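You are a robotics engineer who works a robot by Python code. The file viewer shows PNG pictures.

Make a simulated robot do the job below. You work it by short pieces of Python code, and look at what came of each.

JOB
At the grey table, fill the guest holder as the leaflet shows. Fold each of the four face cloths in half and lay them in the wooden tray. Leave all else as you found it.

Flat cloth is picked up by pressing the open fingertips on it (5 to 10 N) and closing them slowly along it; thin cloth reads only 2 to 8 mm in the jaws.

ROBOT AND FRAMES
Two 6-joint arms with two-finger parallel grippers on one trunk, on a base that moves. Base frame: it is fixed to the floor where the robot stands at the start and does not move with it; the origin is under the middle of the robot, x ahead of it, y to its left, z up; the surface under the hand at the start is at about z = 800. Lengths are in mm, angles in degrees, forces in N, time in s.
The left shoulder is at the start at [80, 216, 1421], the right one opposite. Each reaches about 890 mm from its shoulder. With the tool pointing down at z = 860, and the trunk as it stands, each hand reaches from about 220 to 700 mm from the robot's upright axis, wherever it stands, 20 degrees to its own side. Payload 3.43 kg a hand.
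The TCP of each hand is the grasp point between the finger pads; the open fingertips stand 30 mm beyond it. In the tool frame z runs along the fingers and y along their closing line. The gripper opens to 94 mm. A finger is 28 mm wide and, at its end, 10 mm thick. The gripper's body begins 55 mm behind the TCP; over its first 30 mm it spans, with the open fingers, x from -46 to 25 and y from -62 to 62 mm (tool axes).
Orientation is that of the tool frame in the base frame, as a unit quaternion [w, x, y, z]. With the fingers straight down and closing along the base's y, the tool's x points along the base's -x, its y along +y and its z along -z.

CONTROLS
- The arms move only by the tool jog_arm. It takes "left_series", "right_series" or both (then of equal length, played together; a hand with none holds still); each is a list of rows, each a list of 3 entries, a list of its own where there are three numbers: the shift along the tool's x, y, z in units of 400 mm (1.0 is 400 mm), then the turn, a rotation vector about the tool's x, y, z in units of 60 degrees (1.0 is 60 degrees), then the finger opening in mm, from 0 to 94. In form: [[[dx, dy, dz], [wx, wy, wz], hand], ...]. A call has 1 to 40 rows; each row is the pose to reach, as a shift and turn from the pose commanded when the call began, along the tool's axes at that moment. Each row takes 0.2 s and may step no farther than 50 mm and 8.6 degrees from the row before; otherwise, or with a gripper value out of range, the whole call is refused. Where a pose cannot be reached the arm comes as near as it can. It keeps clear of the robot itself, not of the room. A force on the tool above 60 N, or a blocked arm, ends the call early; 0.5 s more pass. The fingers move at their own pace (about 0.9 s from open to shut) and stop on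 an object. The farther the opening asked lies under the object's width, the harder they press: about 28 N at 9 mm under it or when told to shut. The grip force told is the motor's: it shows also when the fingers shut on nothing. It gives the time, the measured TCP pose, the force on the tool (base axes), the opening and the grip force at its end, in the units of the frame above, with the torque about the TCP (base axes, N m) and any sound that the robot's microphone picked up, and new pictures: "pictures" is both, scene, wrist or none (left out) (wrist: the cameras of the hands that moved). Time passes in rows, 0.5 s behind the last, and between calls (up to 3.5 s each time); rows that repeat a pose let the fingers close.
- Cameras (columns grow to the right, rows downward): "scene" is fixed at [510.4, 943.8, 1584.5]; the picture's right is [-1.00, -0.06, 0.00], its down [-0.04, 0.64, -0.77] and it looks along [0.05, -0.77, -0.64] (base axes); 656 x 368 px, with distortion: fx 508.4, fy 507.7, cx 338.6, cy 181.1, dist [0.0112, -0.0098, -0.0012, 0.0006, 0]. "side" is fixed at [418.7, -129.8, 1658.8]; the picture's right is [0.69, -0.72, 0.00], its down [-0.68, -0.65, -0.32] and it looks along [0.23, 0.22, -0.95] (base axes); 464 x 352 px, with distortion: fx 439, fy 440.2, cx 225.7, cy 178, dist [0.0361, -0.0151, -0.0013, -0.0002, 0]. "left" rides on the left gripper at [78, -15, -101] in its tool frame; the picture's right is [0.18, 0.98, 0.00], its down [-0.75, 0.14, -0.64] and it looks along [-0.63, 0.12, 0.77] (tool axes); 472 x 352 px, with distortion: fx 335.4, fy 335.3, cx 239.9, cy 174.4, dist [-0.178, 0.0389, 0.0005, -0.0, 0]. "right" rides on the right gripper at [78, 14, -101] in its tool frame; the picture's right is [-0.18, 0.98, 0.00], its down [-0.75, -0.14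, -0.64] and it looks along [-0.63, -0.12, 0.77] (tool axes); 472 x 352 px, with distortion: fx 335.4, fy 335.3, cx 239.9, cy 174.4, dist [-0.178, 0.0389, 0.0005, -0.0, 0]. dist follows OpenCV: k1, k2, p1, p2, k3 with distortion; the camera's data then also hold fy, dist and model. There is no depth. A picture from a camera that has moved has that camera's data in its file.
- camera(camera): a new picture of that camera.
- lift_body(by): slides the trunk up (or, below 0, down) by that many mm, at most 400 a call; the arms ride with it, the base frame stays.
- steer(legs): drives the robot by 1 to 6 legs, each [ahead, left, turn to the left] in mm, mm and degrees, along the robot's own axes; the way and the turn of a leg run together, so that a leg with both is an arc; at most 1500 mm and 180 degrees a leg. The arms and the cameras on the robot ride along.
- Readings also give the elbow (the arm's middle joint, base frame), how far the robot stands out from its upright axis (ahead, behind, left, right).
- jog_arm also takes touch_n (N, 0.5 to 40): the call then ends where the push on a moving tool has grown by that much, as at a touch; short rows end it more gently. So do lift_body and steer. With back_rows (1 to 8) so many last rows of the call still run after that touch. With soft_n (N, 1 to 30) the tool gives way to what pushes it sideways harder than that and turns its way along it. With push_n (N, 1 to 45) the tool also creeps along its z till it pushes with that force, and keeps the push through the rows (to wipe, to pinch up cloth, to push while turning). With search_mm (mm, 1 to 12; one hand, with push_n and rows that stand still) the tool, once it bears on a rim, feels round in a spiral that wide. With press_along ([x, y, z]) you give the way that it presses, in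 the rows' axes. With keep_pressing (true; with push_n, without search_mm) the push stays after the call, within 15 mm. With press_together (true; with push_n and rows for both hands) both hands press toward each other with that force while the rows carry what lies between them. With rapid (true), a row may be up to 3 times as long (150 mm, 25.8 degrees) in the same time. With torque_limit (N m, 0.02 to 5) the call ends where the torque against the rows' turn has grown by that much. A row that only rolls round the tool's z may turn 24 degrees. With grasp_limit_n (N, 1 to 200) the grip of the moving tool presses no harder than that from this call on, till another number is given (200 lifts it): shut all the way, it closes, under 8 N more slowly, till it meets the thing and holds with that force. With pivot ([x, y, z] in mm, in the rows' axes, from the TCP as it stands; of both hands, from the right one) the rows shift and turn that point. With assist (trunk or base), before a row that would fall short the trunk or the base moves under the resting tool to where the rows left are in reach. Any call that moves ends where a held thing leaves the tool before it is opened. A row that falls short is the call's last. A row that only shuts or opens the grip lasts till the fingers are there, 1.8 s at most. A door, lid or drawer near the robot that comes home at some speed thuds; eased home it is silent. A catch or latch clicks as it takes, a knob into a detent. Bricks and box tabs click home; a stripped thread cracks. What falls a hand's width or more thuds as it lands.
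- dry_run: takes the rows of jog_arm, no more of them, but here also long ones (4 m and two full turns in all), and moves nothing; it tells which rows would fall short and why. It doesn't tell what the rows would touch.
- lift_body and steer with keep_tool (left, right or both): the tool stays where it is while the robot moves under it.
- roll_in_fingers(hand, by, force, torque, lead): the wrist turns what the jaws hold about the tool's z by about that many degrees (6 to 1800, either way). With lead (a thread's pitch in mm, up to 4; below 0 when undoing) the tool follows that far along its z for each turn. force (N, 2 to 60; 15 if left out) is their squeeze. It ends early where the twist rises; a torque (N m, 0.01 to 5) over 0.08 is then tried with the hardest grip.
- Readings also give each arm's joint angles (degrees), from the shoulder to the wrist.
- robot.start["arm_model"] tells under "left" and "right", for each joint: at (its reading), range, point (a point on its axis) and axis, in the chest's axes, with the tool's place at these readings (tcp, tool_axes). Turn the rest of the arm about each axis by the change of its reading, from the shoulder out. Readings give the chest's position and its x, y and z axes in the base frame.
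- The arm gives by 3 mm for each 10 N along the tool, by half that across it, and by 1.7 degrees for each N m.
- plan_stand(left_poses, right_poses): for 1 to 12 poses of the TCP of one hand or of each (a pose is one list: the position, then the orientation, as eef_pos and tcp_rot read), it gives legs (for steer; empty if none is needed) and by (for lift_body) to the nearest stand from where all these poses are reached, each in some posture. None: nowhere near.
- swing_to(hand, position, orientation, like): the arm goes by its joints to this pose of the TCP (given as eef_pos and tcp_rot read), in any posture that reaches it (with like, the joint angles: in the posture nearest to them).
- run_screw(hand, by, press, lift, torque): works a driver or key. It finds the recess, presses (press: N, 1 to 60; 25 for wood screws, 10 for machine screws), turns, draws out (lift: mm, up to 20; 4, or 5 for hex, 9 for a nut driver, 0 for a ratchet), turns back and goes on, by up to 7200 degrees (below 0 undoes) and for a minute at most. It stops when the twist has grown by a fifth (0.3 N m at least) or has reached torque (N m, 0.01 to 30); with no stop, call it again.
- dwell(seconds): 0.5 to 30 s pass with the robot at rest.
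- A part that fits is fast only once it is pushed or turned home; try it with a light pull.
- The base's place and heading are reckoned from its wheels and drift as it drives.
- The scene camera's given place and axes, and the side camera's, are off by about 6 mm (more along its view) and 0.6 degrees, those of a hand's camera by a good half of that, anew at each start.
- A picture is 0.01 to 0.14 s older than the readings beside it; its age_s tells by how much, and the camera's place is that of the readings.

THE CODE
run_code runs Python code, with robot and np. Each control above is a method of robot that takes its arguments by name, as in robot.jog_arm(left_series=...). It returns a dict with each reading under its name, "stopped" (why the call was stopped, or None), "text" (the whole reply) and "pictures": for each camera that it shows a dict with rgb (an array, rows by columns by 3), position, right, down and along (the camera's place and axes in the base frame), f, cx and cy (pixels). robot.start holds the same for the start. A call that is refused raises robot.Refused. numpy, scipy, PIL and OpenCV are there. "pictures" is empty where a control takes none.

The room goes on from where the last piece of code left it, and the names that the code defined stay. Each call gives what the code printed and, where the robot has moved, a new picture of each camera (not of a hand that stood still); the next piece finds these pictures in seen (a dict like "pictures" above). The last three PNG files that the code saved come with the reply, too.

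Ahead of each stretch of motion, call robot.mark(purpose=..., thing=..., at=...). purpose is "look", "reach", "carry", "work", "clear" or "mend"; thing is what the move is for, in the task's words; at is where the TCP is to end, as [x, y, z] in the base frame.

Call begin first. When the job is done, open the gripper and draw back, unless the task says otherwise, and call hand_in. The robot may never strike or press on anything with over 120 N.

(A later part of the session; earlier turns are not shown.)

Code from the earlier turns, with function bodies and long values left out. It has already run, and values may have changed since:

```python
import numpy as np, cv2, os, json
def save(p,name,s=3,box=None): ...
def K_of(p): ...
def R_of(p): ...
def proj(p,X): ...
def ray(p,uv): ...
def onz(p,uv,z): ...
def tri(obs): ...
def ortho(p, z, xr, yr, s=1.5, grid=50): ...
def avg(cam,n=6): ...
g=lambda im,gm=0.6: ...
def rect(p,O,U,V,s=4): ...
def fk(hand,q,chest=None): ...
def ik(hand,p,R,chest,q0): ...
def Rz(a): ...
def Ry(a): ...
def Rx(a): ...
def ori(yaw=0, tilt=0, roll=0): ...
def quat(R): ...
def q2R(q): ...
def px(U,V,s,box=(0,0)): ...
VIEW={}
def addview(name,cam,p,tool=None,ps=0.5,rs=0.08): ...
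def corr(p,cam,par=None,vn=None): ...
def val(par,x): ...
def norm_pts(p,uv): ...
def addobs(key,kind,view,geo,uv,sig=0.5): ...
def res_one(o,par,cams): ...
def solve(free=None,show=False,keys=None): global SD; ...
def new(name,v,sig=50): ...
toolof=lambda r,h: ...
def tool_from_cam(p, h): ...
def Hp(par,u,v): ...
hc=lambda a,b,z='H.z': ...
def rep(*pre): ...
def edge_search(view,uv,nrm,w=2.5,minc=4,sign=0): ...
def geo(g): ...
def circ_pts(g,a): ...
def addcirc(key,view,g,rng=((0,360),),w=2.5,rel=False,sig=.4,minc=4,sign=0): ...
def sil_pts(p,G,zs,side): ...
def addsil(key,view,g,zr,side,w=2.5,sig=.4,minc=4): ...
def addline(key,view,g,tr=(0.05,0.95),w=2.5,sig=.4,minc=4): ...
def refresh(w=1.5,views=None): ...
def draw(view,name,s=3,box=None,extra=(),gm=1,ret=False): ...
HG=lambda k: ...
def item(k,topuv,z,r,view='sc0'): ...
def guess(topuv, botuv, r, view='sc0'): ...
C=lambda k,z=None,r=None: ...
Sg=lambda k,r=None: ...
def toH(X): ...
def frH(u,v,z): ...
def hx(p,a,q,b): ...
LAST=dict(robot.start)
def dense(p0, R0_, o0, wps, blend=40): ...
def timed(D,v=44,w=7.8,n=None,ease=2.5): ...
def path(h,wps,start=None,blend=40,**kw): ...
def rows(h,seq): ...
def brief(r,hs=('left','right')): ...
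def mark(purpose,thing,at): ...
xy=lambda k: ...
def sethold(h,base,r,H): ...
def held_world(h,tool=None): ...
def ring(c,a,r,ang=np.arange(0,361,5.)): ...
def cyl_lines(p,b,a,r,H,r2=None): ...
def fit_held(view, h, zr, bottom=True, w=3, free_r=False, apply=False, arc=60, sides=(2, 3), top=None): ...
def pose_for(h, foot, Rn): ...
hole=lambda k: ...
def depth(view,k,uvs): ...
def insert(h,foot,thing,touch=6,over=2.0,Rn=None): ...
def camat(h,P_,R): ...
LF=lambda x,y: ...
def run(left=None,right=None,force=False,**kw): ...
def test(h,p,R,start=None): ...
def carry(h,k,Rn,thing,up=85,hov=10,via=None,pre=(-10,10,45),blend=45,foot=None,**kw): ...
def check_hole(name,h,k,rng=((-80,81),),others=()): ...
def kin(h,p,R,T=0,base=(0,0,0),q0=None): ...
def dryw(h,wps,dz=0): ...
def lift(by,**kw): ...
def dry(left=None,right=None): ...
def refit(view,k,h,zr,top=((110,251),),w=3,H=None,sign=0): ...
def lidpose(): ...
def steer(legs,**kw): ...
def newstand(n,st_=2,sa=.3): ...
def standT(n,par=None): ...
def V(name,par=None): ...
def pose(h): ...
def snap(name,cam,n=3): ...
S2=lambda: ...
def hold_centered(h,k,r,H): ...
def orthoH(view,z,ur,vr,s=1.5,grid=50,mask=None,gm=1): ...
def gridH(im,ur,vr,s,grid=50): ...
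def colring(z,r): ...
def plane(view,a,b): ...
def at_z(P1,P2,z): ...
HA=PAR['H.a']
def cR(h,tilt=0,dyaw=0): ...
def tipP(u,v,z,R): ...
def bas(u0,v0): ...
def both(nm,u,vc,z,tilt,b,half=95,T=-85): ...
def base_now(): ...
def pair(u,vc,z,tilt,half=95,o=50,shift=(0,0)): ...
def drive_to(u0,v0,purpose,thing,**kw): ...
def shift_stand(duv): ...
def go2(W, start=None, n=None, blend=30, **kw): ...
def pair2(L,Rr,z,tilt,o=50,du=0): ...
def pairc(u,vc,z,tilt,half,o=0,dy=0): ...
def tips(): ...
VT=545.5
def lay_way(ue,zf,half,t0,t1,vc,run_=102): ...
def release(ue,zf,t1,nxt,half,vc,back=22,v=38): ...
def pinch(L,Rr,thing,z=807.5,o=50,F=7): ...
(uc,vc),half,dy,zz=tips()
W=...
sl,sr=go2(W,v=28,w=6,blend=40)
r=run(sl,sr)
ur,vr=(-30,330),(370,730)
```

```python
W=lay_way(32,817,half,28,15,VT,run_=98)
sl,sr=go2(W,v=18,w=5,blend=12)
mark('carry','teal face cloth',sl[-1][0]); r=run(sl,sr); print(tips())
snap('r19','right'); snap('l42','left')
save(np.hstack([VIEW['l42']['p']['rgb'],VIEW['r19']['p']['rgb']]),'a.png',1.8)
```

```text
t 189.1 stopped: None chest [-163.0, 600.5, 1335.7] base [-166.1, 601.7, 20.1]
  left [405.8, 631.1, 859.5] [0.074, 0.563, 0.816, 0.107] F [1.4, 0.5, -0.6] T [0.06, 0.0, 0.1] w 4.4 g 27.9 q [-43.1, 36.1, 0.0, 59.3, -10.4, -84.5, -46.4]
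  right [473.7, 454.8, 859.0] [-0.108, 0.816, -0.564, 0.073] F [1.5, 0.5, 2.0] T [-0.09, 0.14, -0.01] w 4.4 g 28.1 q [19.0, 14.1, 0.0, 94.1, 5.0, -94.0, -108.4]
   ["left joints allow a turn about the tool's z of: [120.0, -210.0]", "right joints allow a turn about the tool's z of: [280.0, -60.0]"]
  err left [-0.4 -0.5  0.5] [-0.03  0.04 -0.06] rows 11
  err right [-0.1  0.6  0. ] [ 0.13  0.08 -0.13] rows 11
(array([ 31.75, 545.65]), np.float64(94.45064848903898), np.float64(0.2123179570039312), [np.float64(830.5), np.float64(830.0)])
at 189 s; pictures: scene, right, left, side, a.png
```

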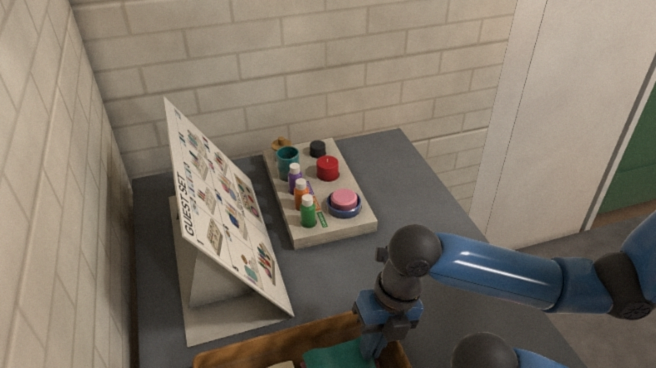

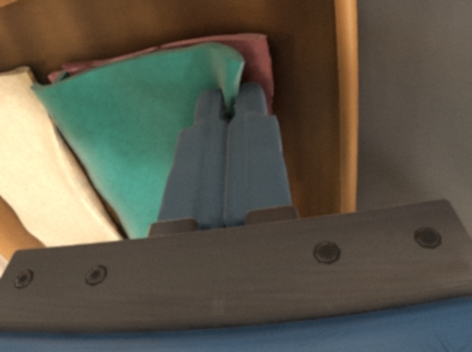

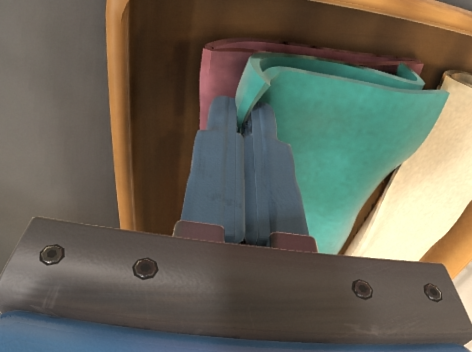

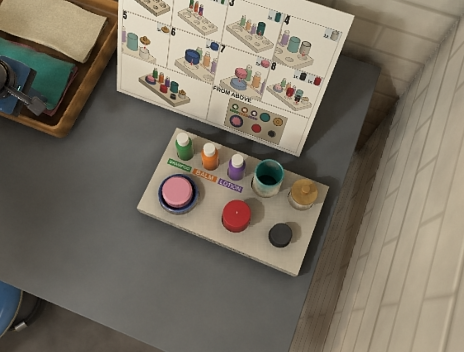

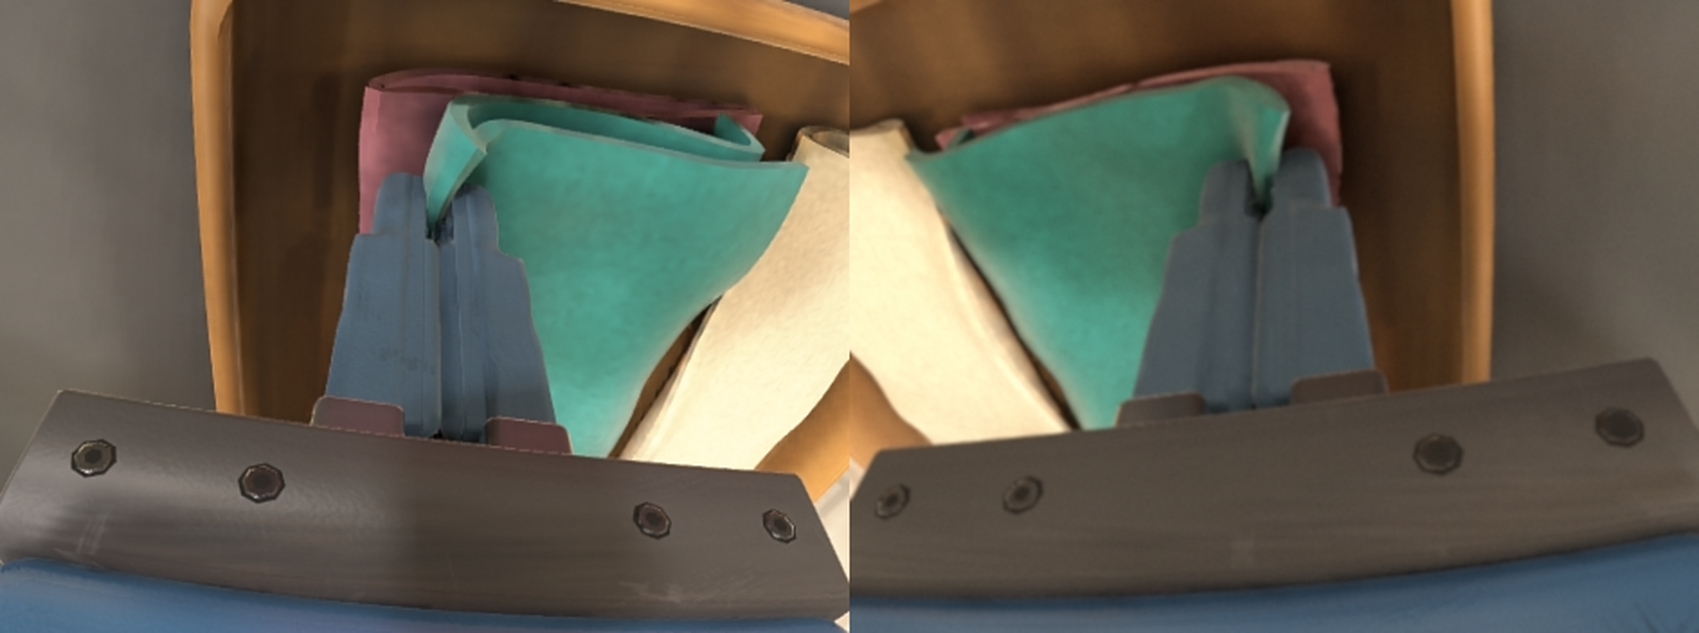

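```python
a=g(VIEW['l42']['p']['rgb'][20:150,300:472],.7); b=g(VIEW['r19']['p']['rgb'][20:150,0:172],.7)
save(np.hstack([a,b]),'a.png',5)
# hanging corners of the yellow and teal cloths relative to the fingertips
for vs,uvs,tp in ((('sd8','r9'),(px(768,212,8),(311,0)),(236.4,951)),):
    X,e=tri([(V(vs[0]),uvs[0]),(V(vs[1]),uvs[1])]); print(toH(X),X[2],e,tp)
save(g(VIEW['sd13']['p']['rgb'],.7),'b.png',8,(0,0,120,130))
snap('sd14','side',4); save(g(VIEW['sd14']['p']['rgb'],.7),'c.png',8,(0,0,120,130))
```

```text
[245.2 433. ] 833.6 [[-0.5, 0.4], [-1.9, -0.9]] (236.4, 951)
at 189 s; pictures: a.png, b.png, c.png
```

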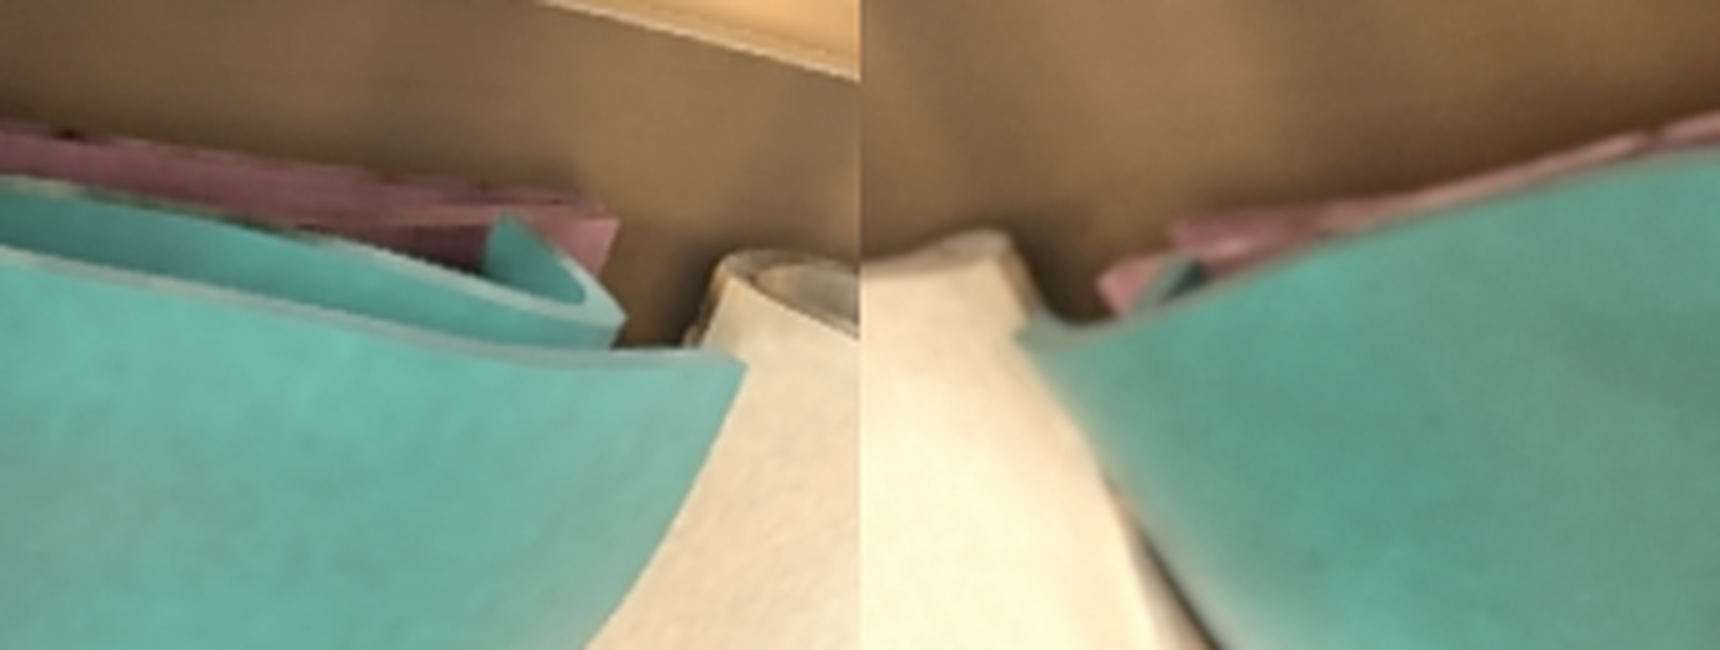

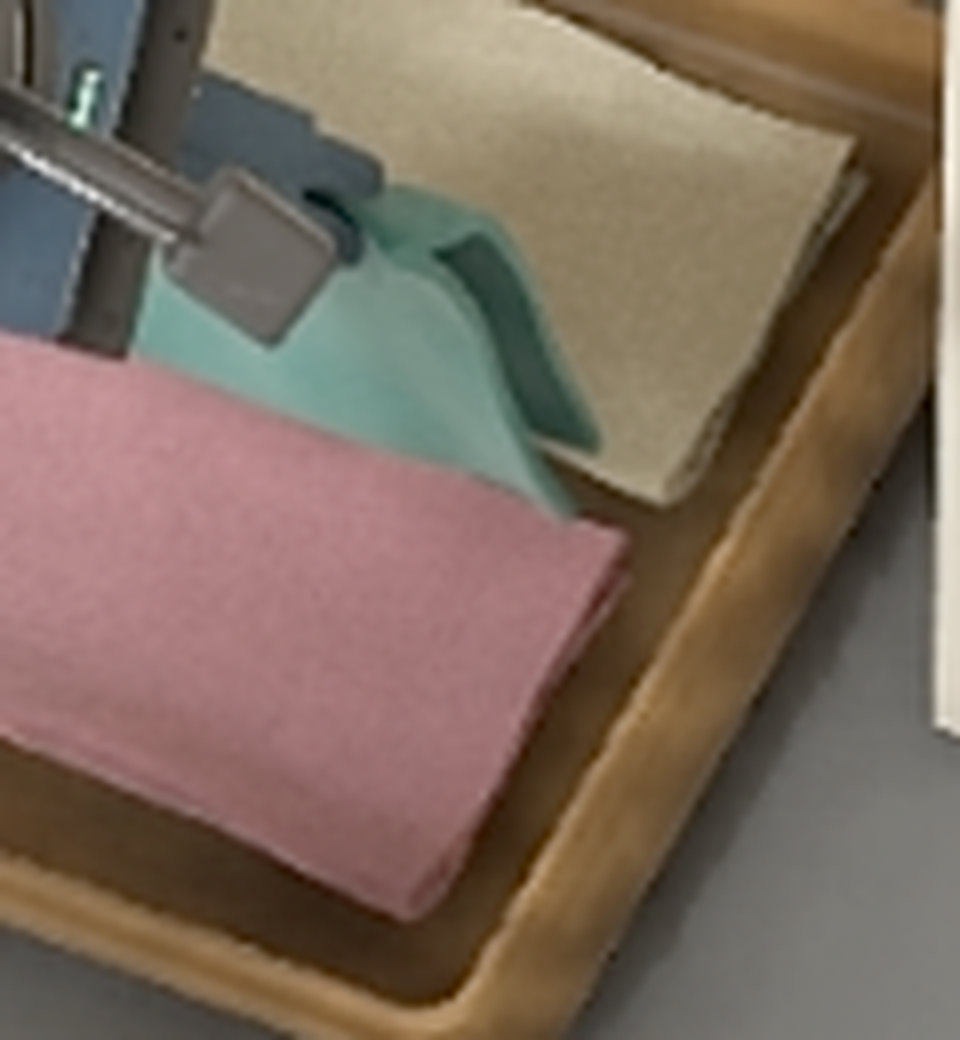

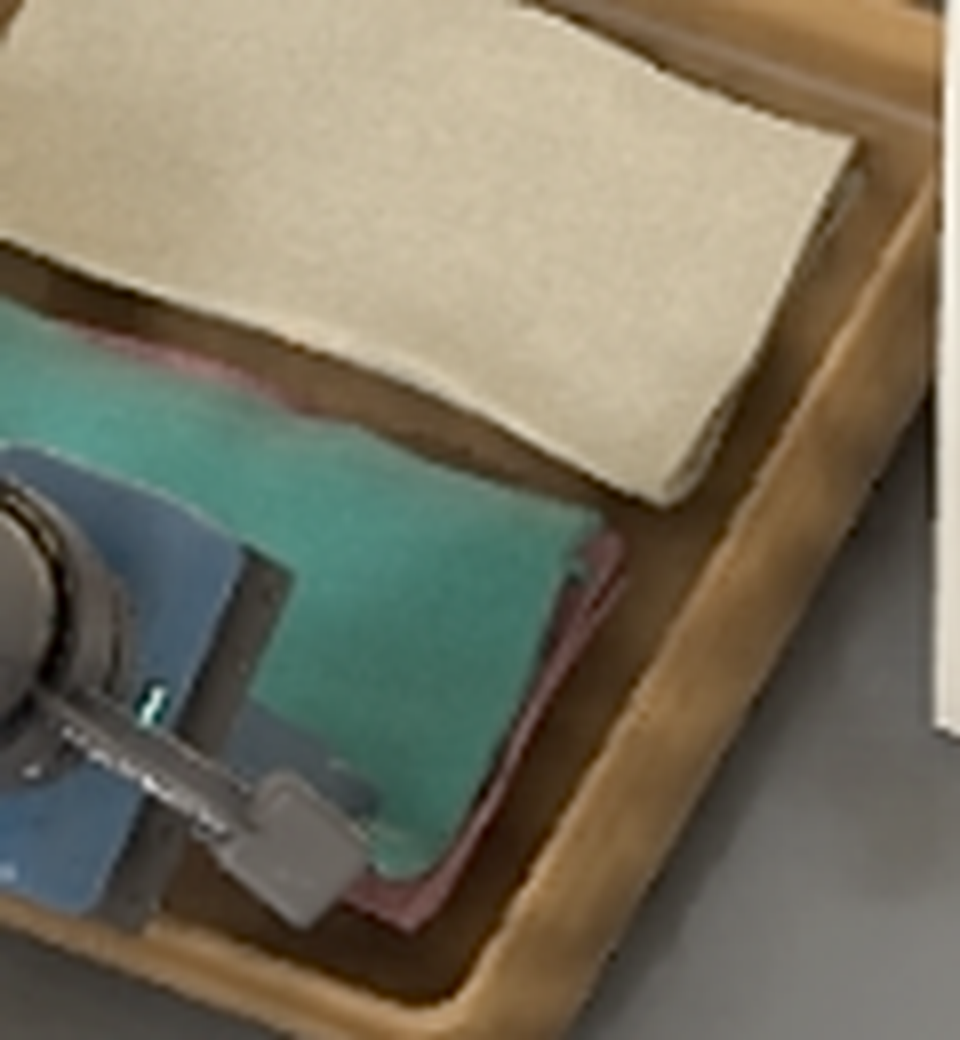

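```python
W=[pairc(u,VT,816+h,t,half) for u,h,t in ((58,50,18),(100,100,23),(135,130,27),(186,131,30))]
sl,sr=go2(W,v=20,w=5,blend=15)
mark('mend','teal face cloth',sl[-1][0]); r=run(sl,sr); print(tips())
snap('r20','right'); snap('l43','left'); snap('sd15','side',4)
save(np.hstack([VIEW['l43']['p']['rgb'],VIEW['r20']['p']['rgb']]),'a.png',1.8); save(g(VIEW['sd15']['p']['rgb'],.7),'c.png',7,(0,0,120,130))
```

```text
t 192.1 stopped: None chest [-162.9, 600.5, 1335.7] base [-166.1, 601.7, 20.1]
  left [542.9, 684.1, 972.8] [0.147, 0.549, 0.795, 0.21] F [-2.9, -3.2, 0.0] T [0.15, -0.4, 0.18] w 4.4 g 28.4 q [-36.9, 54.7, 0.0, 40.9, -18.3, -72.0, -50.6]
  right [610.8, 505.8, 972.8] [-0.215, 0.795, -0.547, 0.148] F [-0.4, 2.6, -0.8] T [-0.39, -0.01, -0.35] w 4.4 g 27.8 q [15.6, 32.4, 0.0, 82.5, 8.1, -85.7, -104.7]
   ["left joints allow a turn about the tool's z of: [120.0, -220.0]", "right joints allow a turn about the tool's z of: [270.0, -60.0]"]
  err left [-0.5  0.3 -0.2] [-0.27  0.2  -0.15] rows 12
  err right [-0.1 -0.7 -0.2] [ 0.09 -0.26  0.09] rows 12
(array([185.65, 545.35]), np.float64(95.35011798629304), np.float64(0.09013486981832047), [np.float64(946.7), np.float64(946.9)])
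at 193 s; pictures: scene, right, left, side, a.png, c.png
```

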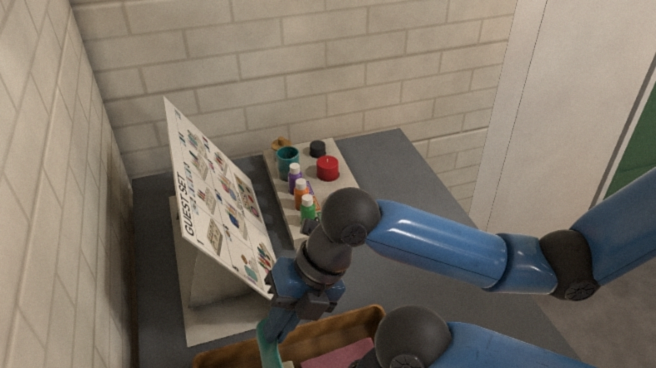

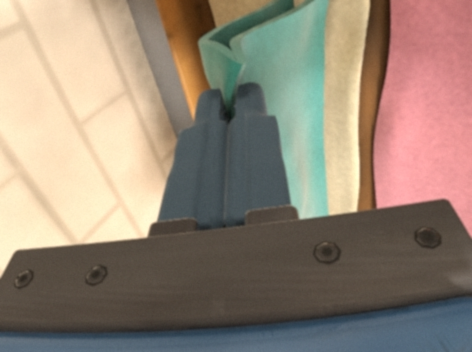

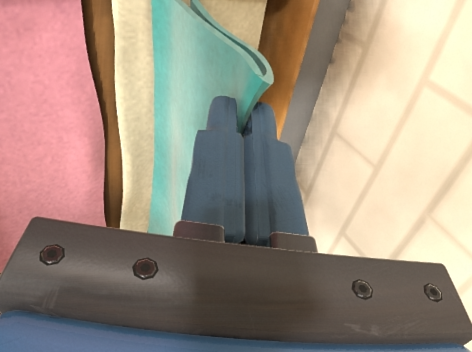

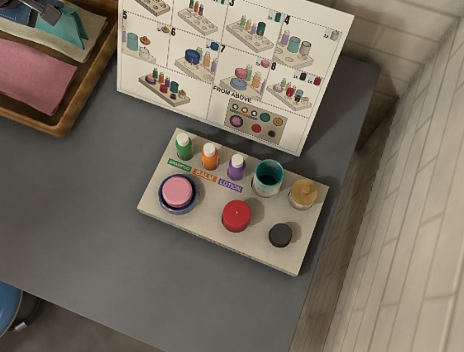

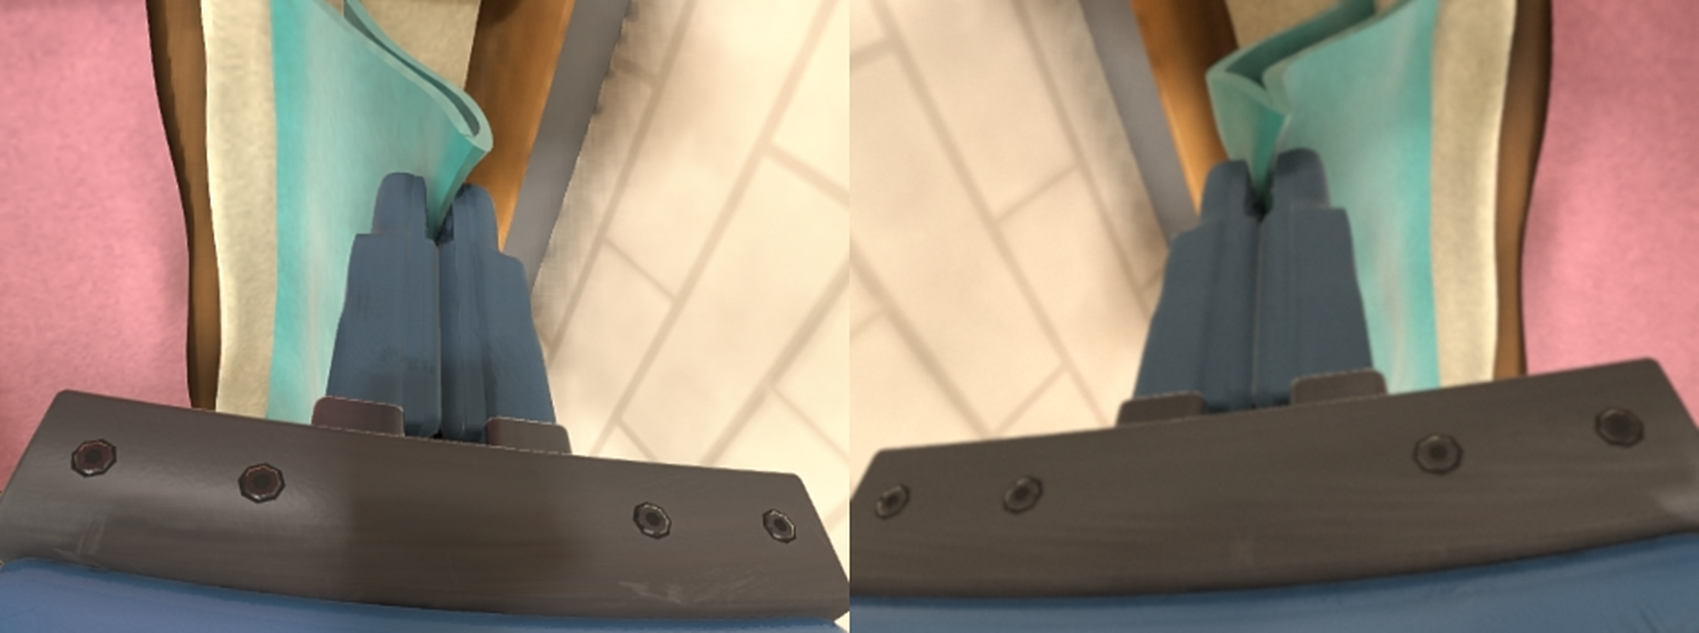

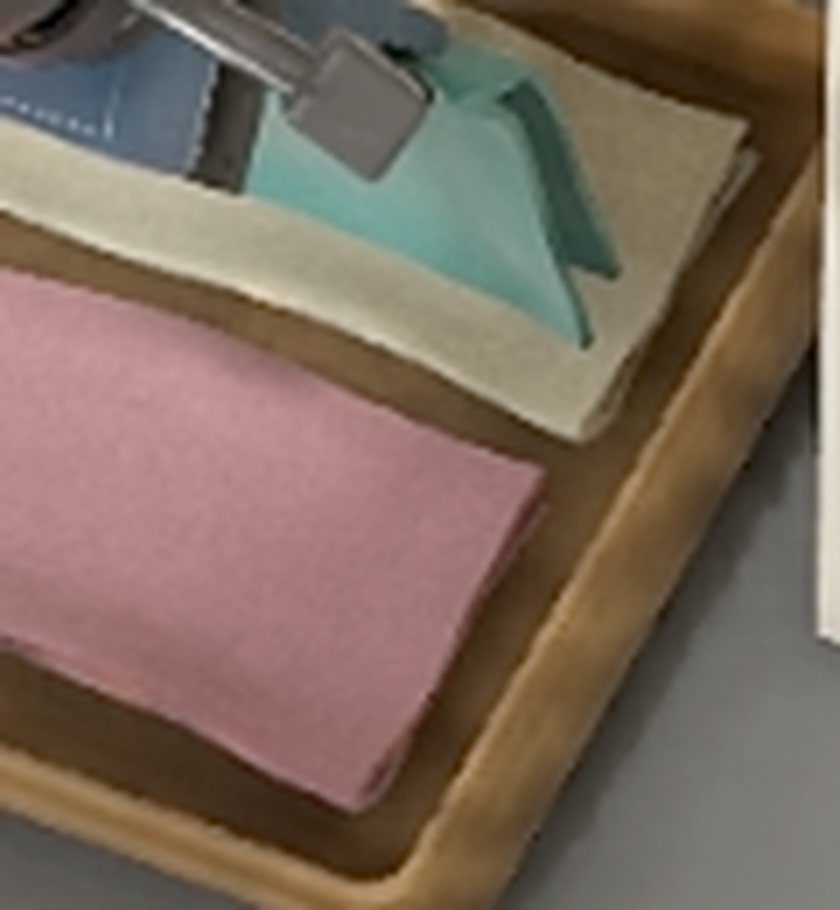

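```python
def lay_way2(ue,zf,half,t0,t1,vc):
    prof=[(136,118,0),(112,111,.25),(89,102,.5),(65,85,.75),(36,55,1),(13,26,1),(3,15,1),(0,14,1)]
    return [pairc(ue+a,vc,zf+b,t0+(t1-t0)*f,half) for a,b,f in prof]
W=lay_way2(32,816,half,28,15,VT)
sl,sr=go2(W,v=18,w=5,blend=10)
mark('carry','teal face cloth',sl[-1][0]); r=run(sl,sr); print(tips())
snap('r21','right'); snap('l44','left'); snap('sd16','side',4)
save(np.hstack([g(VIEW['l44']['p']['rgb'],.8),g(VIEW['r21']['p']['rgb'],.8)]),'a.png',1.8); save(g(VIEW['sd16']['p']['rgb'],.7),'c.png',7,(0,0,120,130))
```

```text
t 196.4 stopped: None chest [-163.1, 600.6, 1335.7] base [-166.1, 601.7, 20.1]
  left [407.1, 631.6, 859.0] [0.075, 0.561, 0.817, 0.109] F [-0.1, -0.1, -1.1] T [0.13, -0.24, 0.16] w 4.4 g 28.2 q [-43.1, 36.2, 0.0, 58.9, -10.5, -84.1, -46.1]
  right [473.5, 454.8, 859.6] [-0.106, 0.816, -0.563, 0.072] F [1.3, 1.1, -0.6] T [-0.28, -0.06, 0.08] w 4.4 g 28.0 q [19.0, 14.2, 0.0, 94.0, 5.0, -94.3, -108.5]
   ["left joints allow a turn about the tool's z of: [120.0, -210.0]", "right joints allow a turn about the tool's z of: [280.0, -60.0]"]
  err left [ 0.9 -0.   0. ] [ 0.06 -0.2   0.2 ] rows 13
  err right [-0.3  0.6  0.6] [ 0.    0.29 -0.04] rows 13
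(array([ 32.35, 545.7 ]), np.float64(94.40160221097945), np.float64(-0.3338169721283724), [np.float64(830.1), np.float64(830.6)])
at 196 s; pictures: scene, right, left, side, a.png, c.png
```

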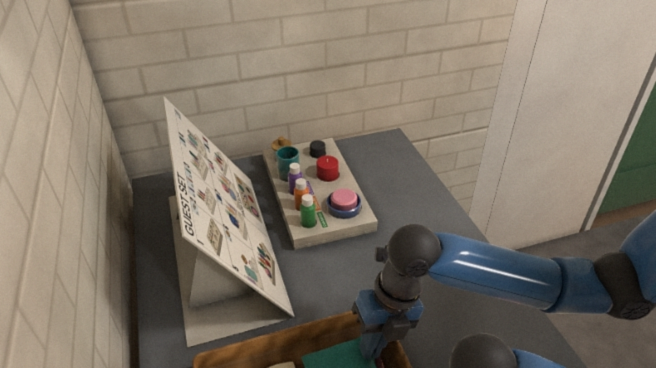

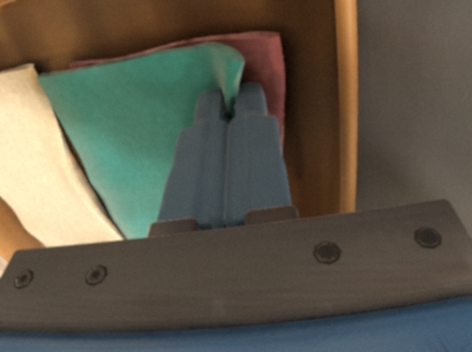

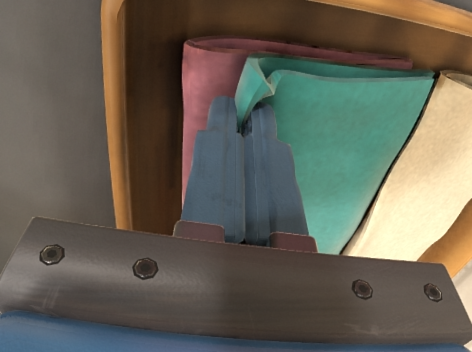

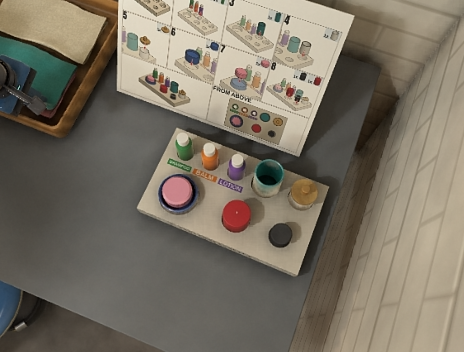

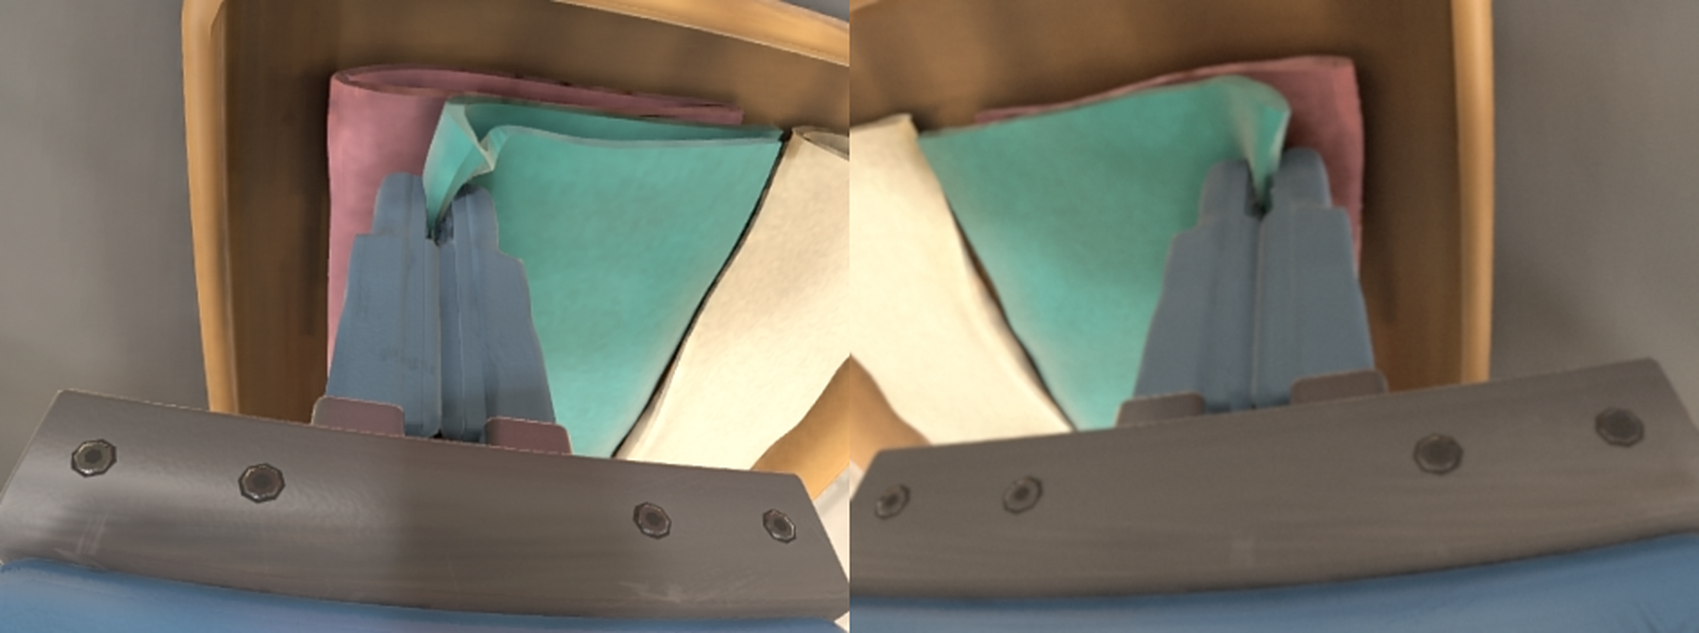

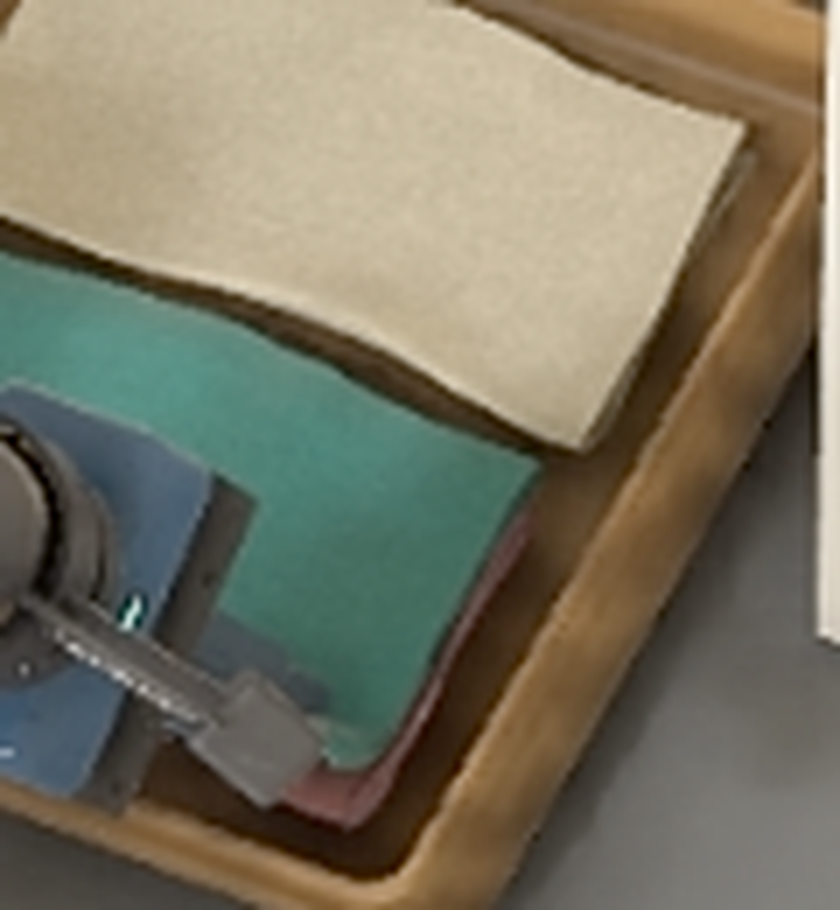

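```python
p=V('r4'); c=toH(p['position']); print('cam',c,p['position'][2])
for uv in (px(200,75,3),px(237,0,3),px(332,33,3),px(350,0,3),px(440,3,3)):
    d=Rz(-HA)@ray(p,uv)[0]; print([ (u,round(c[1]+(u-c[0])*d[1]/d[0]),round(p['position'][2]+(u-c[0])*d[2]/d[0])) for u in (-300,-280,-260,-230)])
(bu,bv),ba=base_now(); print(bu,bv,ba)
for u0,v0,a in ((-520,950,9),(-520,980,8),(-520,930,10),(-520,1100,0)):
    b=tuple(frH(u0,v0,0)[:2])+(HA+a,); print(u0,v0,a); both('orange',122,1143,804,0,b); both('up',122,1143,978,22,b)
```

```text
cam [-398.4  -22.3] 959.293100895042
[(-300, -141, 766), (-280, -165, 726), (-260, -189, 687), (-230, -226, 628)]
[(-300, -141, 734), (-280, -165, 689), (-260, -189, 643), (-230, -225, 574)]
[(-300, -110, 764), (-280, -127, 724), (-260, -145, 685), (-230, -172, 625)]
[(-300, -108, 751), (-280, -125, 709), (-260, -143, 667), (-230, -169, 603)]
[(-300, -85, 763), (-280, -98, 723), (-260, -111, 683), (-230, -130, 624)]
-518.8 814.1 -0.5518937264379069
-520 950 9
orange ([-3, 47, 0, 36, 0, -83, -96], 0.0, [369, 200, 1115]) ([-20, 50, 0, 29, 0, -80, -61], 0.0, [363, -110, 1132])
up ([-2, 33, 0, 91, 3, -102, -96], 0.0, [307, 208, 1052]) ([-25, 36, 0, 85, -12, -102, -61], 0.0, [299, -113, 1064])
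-520 980 8
orange ([-5, 45, 0, 40, 0, -85, -93], 0.0, [360, 192, 1104]) ([-19, 46, 0, 38, 0, -84, -63], 0.0, [350, -123, 1110])
up ([-4, 32, 0, 92, 1, -102, -93], 0.0, [302, 199, 1048]) ([-23, 34, 0, 89, -12, -103, -63], 0.0, [294, -124, 1056])
-520 930 10
orange ([-2, 50, 0, 31, 0, -80, -98], 0.0, [379, 204, 1129]) ([-21, 54, 0, 21, 0, -76, -59], 0.0, [374, -102, 1154])
up ([-1, 34, 0, 89, 3, -101, -98], 0.0, [312, 212, 1055]) ([-26, 37, 0, 83, -13, -102, -59], 0.0, [302, -108, 1068])
-520 1100 0
orange ([-8, 37, 0, 54, 0, -91, -82], 0.0, [327, 182, 1071]) ([-16, 42, 0, 45, 0, -87, -74], 0.0, [339, -140, 1092])
up ([-9, 28, 0, 99, -4, -105, -82], 0.0, [282, 183, 1035]) ([-19, 31, 0, 93, -7, -104, -74], 0.0, [287, -144, 1045])
at 196 s; pictures: none, as the robot has not moved
```

```python
import inspect
print(tips(), base_now(), half, VT)
```

```text
(array([ 32.35, 545.7 ]), np.float64(94.40160221097945), np.float64(-0.3338169721283724), [np.float64(830.1), np.float64(830.6)]) (array([-518.8,  814.1]), np.float64(-0.5518937264379069)) 94.89811641966341 545.5
at 196 s; pictures: none, as the robot has not moved
```

```python
snap('sc11','scene');snap('sd17','side');snap('l45','left');snap('r22','right')
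save(g(VIEW['sc11']['p']['rgb'],1),'a.png',2)
save(g(VIEW['sd17']['p']['rgb'],1),'b.png',2)
save(np.hstack([VIEW['l45']['p']['rgb'],VIEW['r22']['p']['rgb']]),'c.png',1.6)
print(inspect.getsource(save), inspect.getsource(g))
print({k:(v if not isinstance(v,(dict,)) else '') for k,v in LAST.items() if k not in ('pictures','text')})
```

```text
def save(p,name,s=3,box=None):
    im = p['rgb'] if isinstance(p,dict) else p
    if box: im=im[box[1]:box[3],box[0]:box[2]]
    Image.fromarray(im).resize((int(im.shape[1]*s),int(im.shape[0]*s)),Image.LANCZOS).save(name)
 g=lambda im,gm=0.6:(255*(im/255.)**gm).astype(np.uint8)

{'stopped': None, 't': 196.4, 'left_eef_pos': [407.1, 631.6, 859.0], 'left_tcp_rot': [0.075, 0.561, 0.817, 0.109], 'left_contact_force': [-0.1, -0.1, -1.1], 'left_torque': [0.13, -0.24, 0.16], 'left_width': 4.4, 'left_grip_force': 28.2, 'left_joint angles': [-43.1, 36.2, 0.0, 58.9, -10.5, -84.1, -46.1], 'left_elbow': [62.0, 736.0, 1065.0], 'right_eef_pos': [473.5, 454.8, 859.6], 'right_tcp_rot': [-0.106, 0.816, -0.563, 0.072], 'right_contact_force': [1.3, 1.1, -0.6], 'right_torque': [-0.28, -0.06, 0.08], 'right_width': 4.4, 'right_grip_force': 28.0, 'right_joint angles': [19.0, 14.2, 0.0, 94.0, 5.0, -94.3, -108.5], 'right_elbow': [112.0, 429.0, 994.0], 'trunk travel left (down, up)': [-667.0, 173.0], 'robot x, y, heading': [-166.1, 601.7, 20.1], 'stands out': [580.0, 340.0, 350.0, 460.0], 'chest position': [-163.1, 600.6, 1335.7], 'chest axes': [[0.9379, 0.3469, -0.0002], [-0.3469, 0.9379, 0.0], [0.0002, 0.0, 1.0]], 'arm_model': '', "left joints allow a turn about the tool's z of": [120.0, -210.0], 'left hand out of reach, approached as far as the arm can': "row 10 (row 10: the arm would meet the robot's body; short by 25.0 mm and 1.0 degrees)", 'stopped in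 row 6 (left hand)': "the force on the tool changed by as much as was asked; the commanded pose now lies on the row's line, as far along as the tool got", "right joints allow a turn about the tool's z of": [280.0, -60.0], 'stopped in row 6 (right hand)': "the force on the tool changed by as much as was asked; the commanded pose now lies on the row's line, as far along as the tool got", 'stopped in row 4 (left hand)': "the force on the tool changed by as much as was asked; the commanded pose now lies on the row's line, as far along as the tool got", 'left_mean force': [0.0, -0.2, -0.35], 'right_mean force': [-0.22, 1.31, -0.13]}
at 196 s; pictures: a.png, b.png, c.png
```

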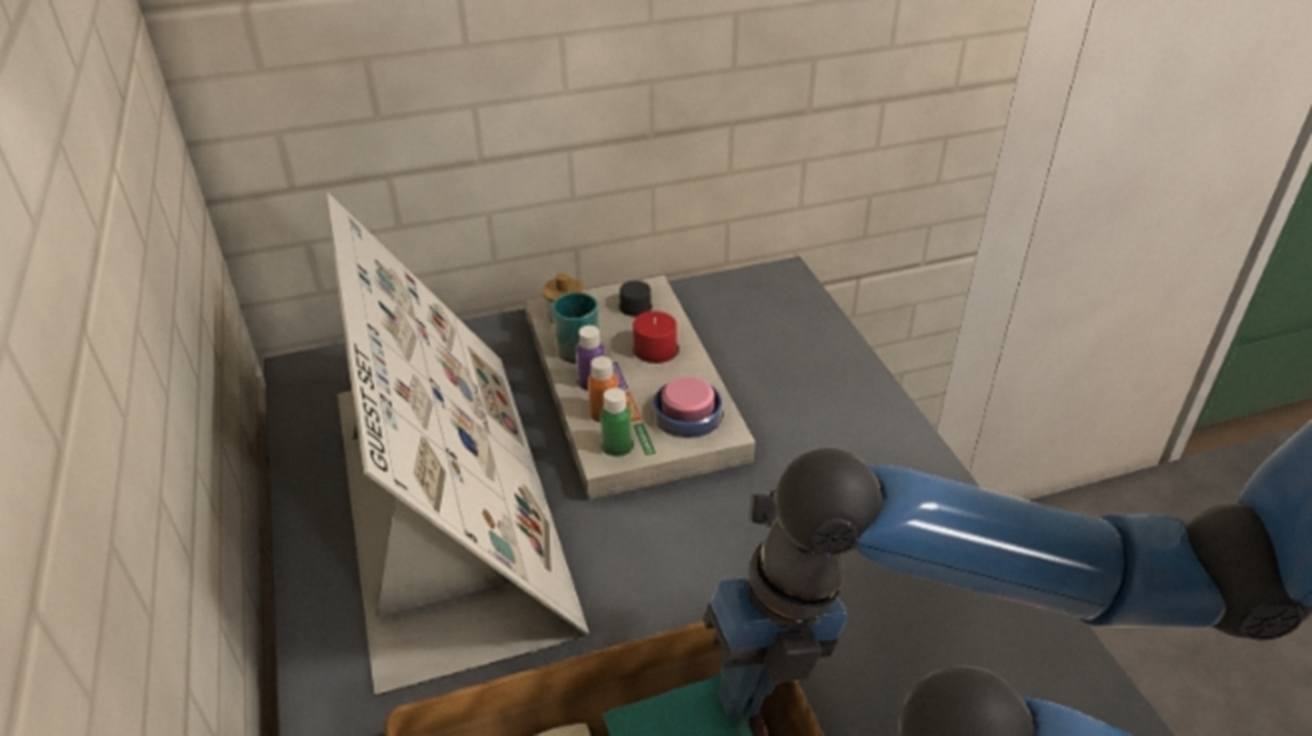

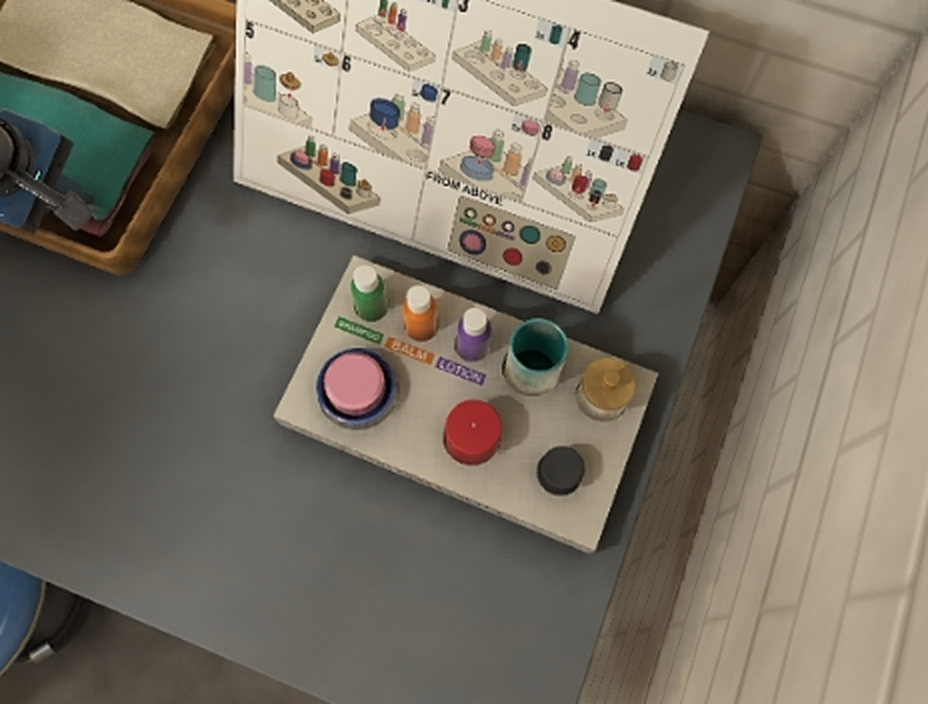

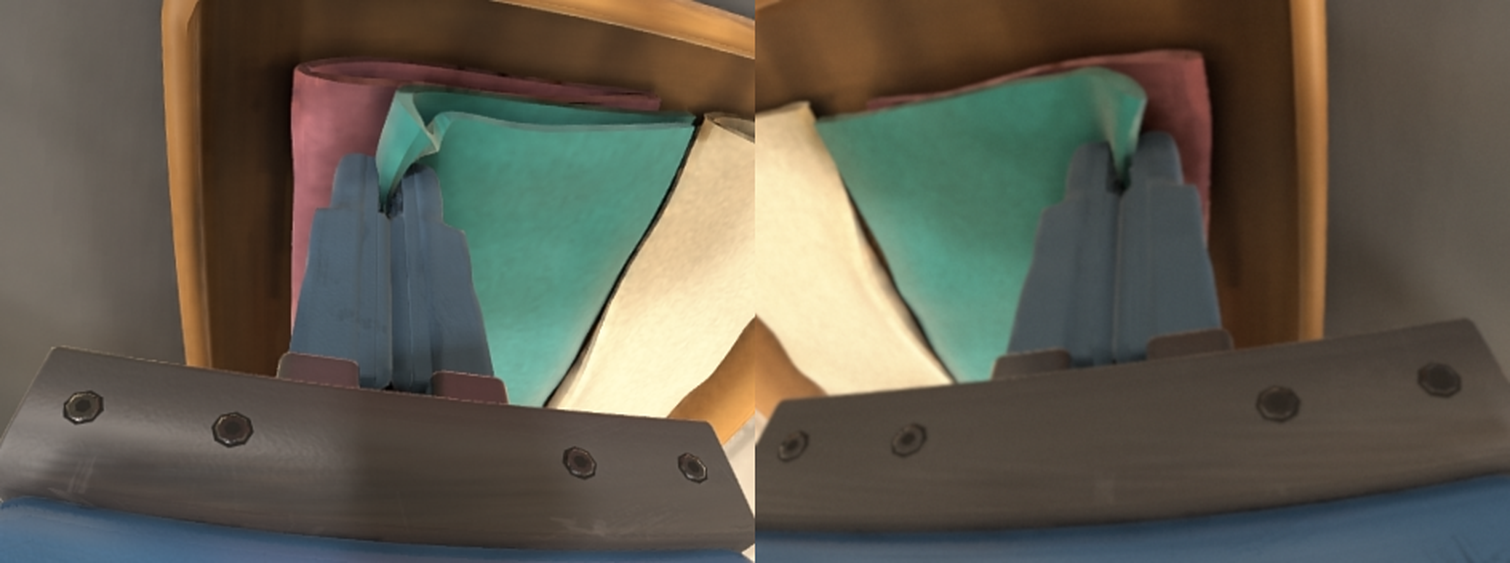

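```python
sl,sr=release(32.3,816,15,[pairc(22,556,905,17,95,34)],half,VT,back=8)
mark('clear','teal face cloth',sl[-1][0]); r=run(sl,sr)
print(tips())
snap('sd18','side');snap('l46','left');snap('r23','right')
save(VIEW['sd18']['p']['rgb'],'b.png',5,(0,0,160,150))
save(np.hstack([VIEW['l46']['p']['rgb'],VIEW['r23']['p']['rgb']]),'c.png',1.6)
```

```text
t 198.6 stopped: None chest [-163.1, 600.5, 1335.7] base [-166.1, 601.7, 20.1]
  left [392.0, 637.2, 932.9] [0.081, 0.562, 0.814, 0.122] F [-1.0, 0.3, -2.5] T [0.07, -0.45, 0.03] w 33.9 g 0.0 q [-43.6, 34.0, 0.0, 76.0, -11.9, -97.7, -48.8]
  right [459.5, 459.8, 933.4] [-0.12, 0.814, -0.562, 0.085] F [1.2, 1.5, -0.5] T [-0.24, 0.22, -0.17] w 34.5 g 0.0 q [18.5, 14.6, 0.0, 107.1, 5.5, -105.5, -106.7]
   ["left joints allow a turn about the tool's z of: [120.0, -220.0]", "right joints allow a turn about the tool's z of: [270.0, -60.0]"]
  err left [-0.2 -0.4 -0.8] [ 0.23  0.26 -0.05] rows 7
  err right [-0.3 -0.2 -0.3] [-0.22  0.01 -0.12] rows 7
(array([ 21.6, 555.8]), np.float64(94.99999999999997), np.float64(0.0), [np.float64(904.2), np.float64(904.7)])
at 199 s; pictures: scene, right, left, side, b.png, c.png
```

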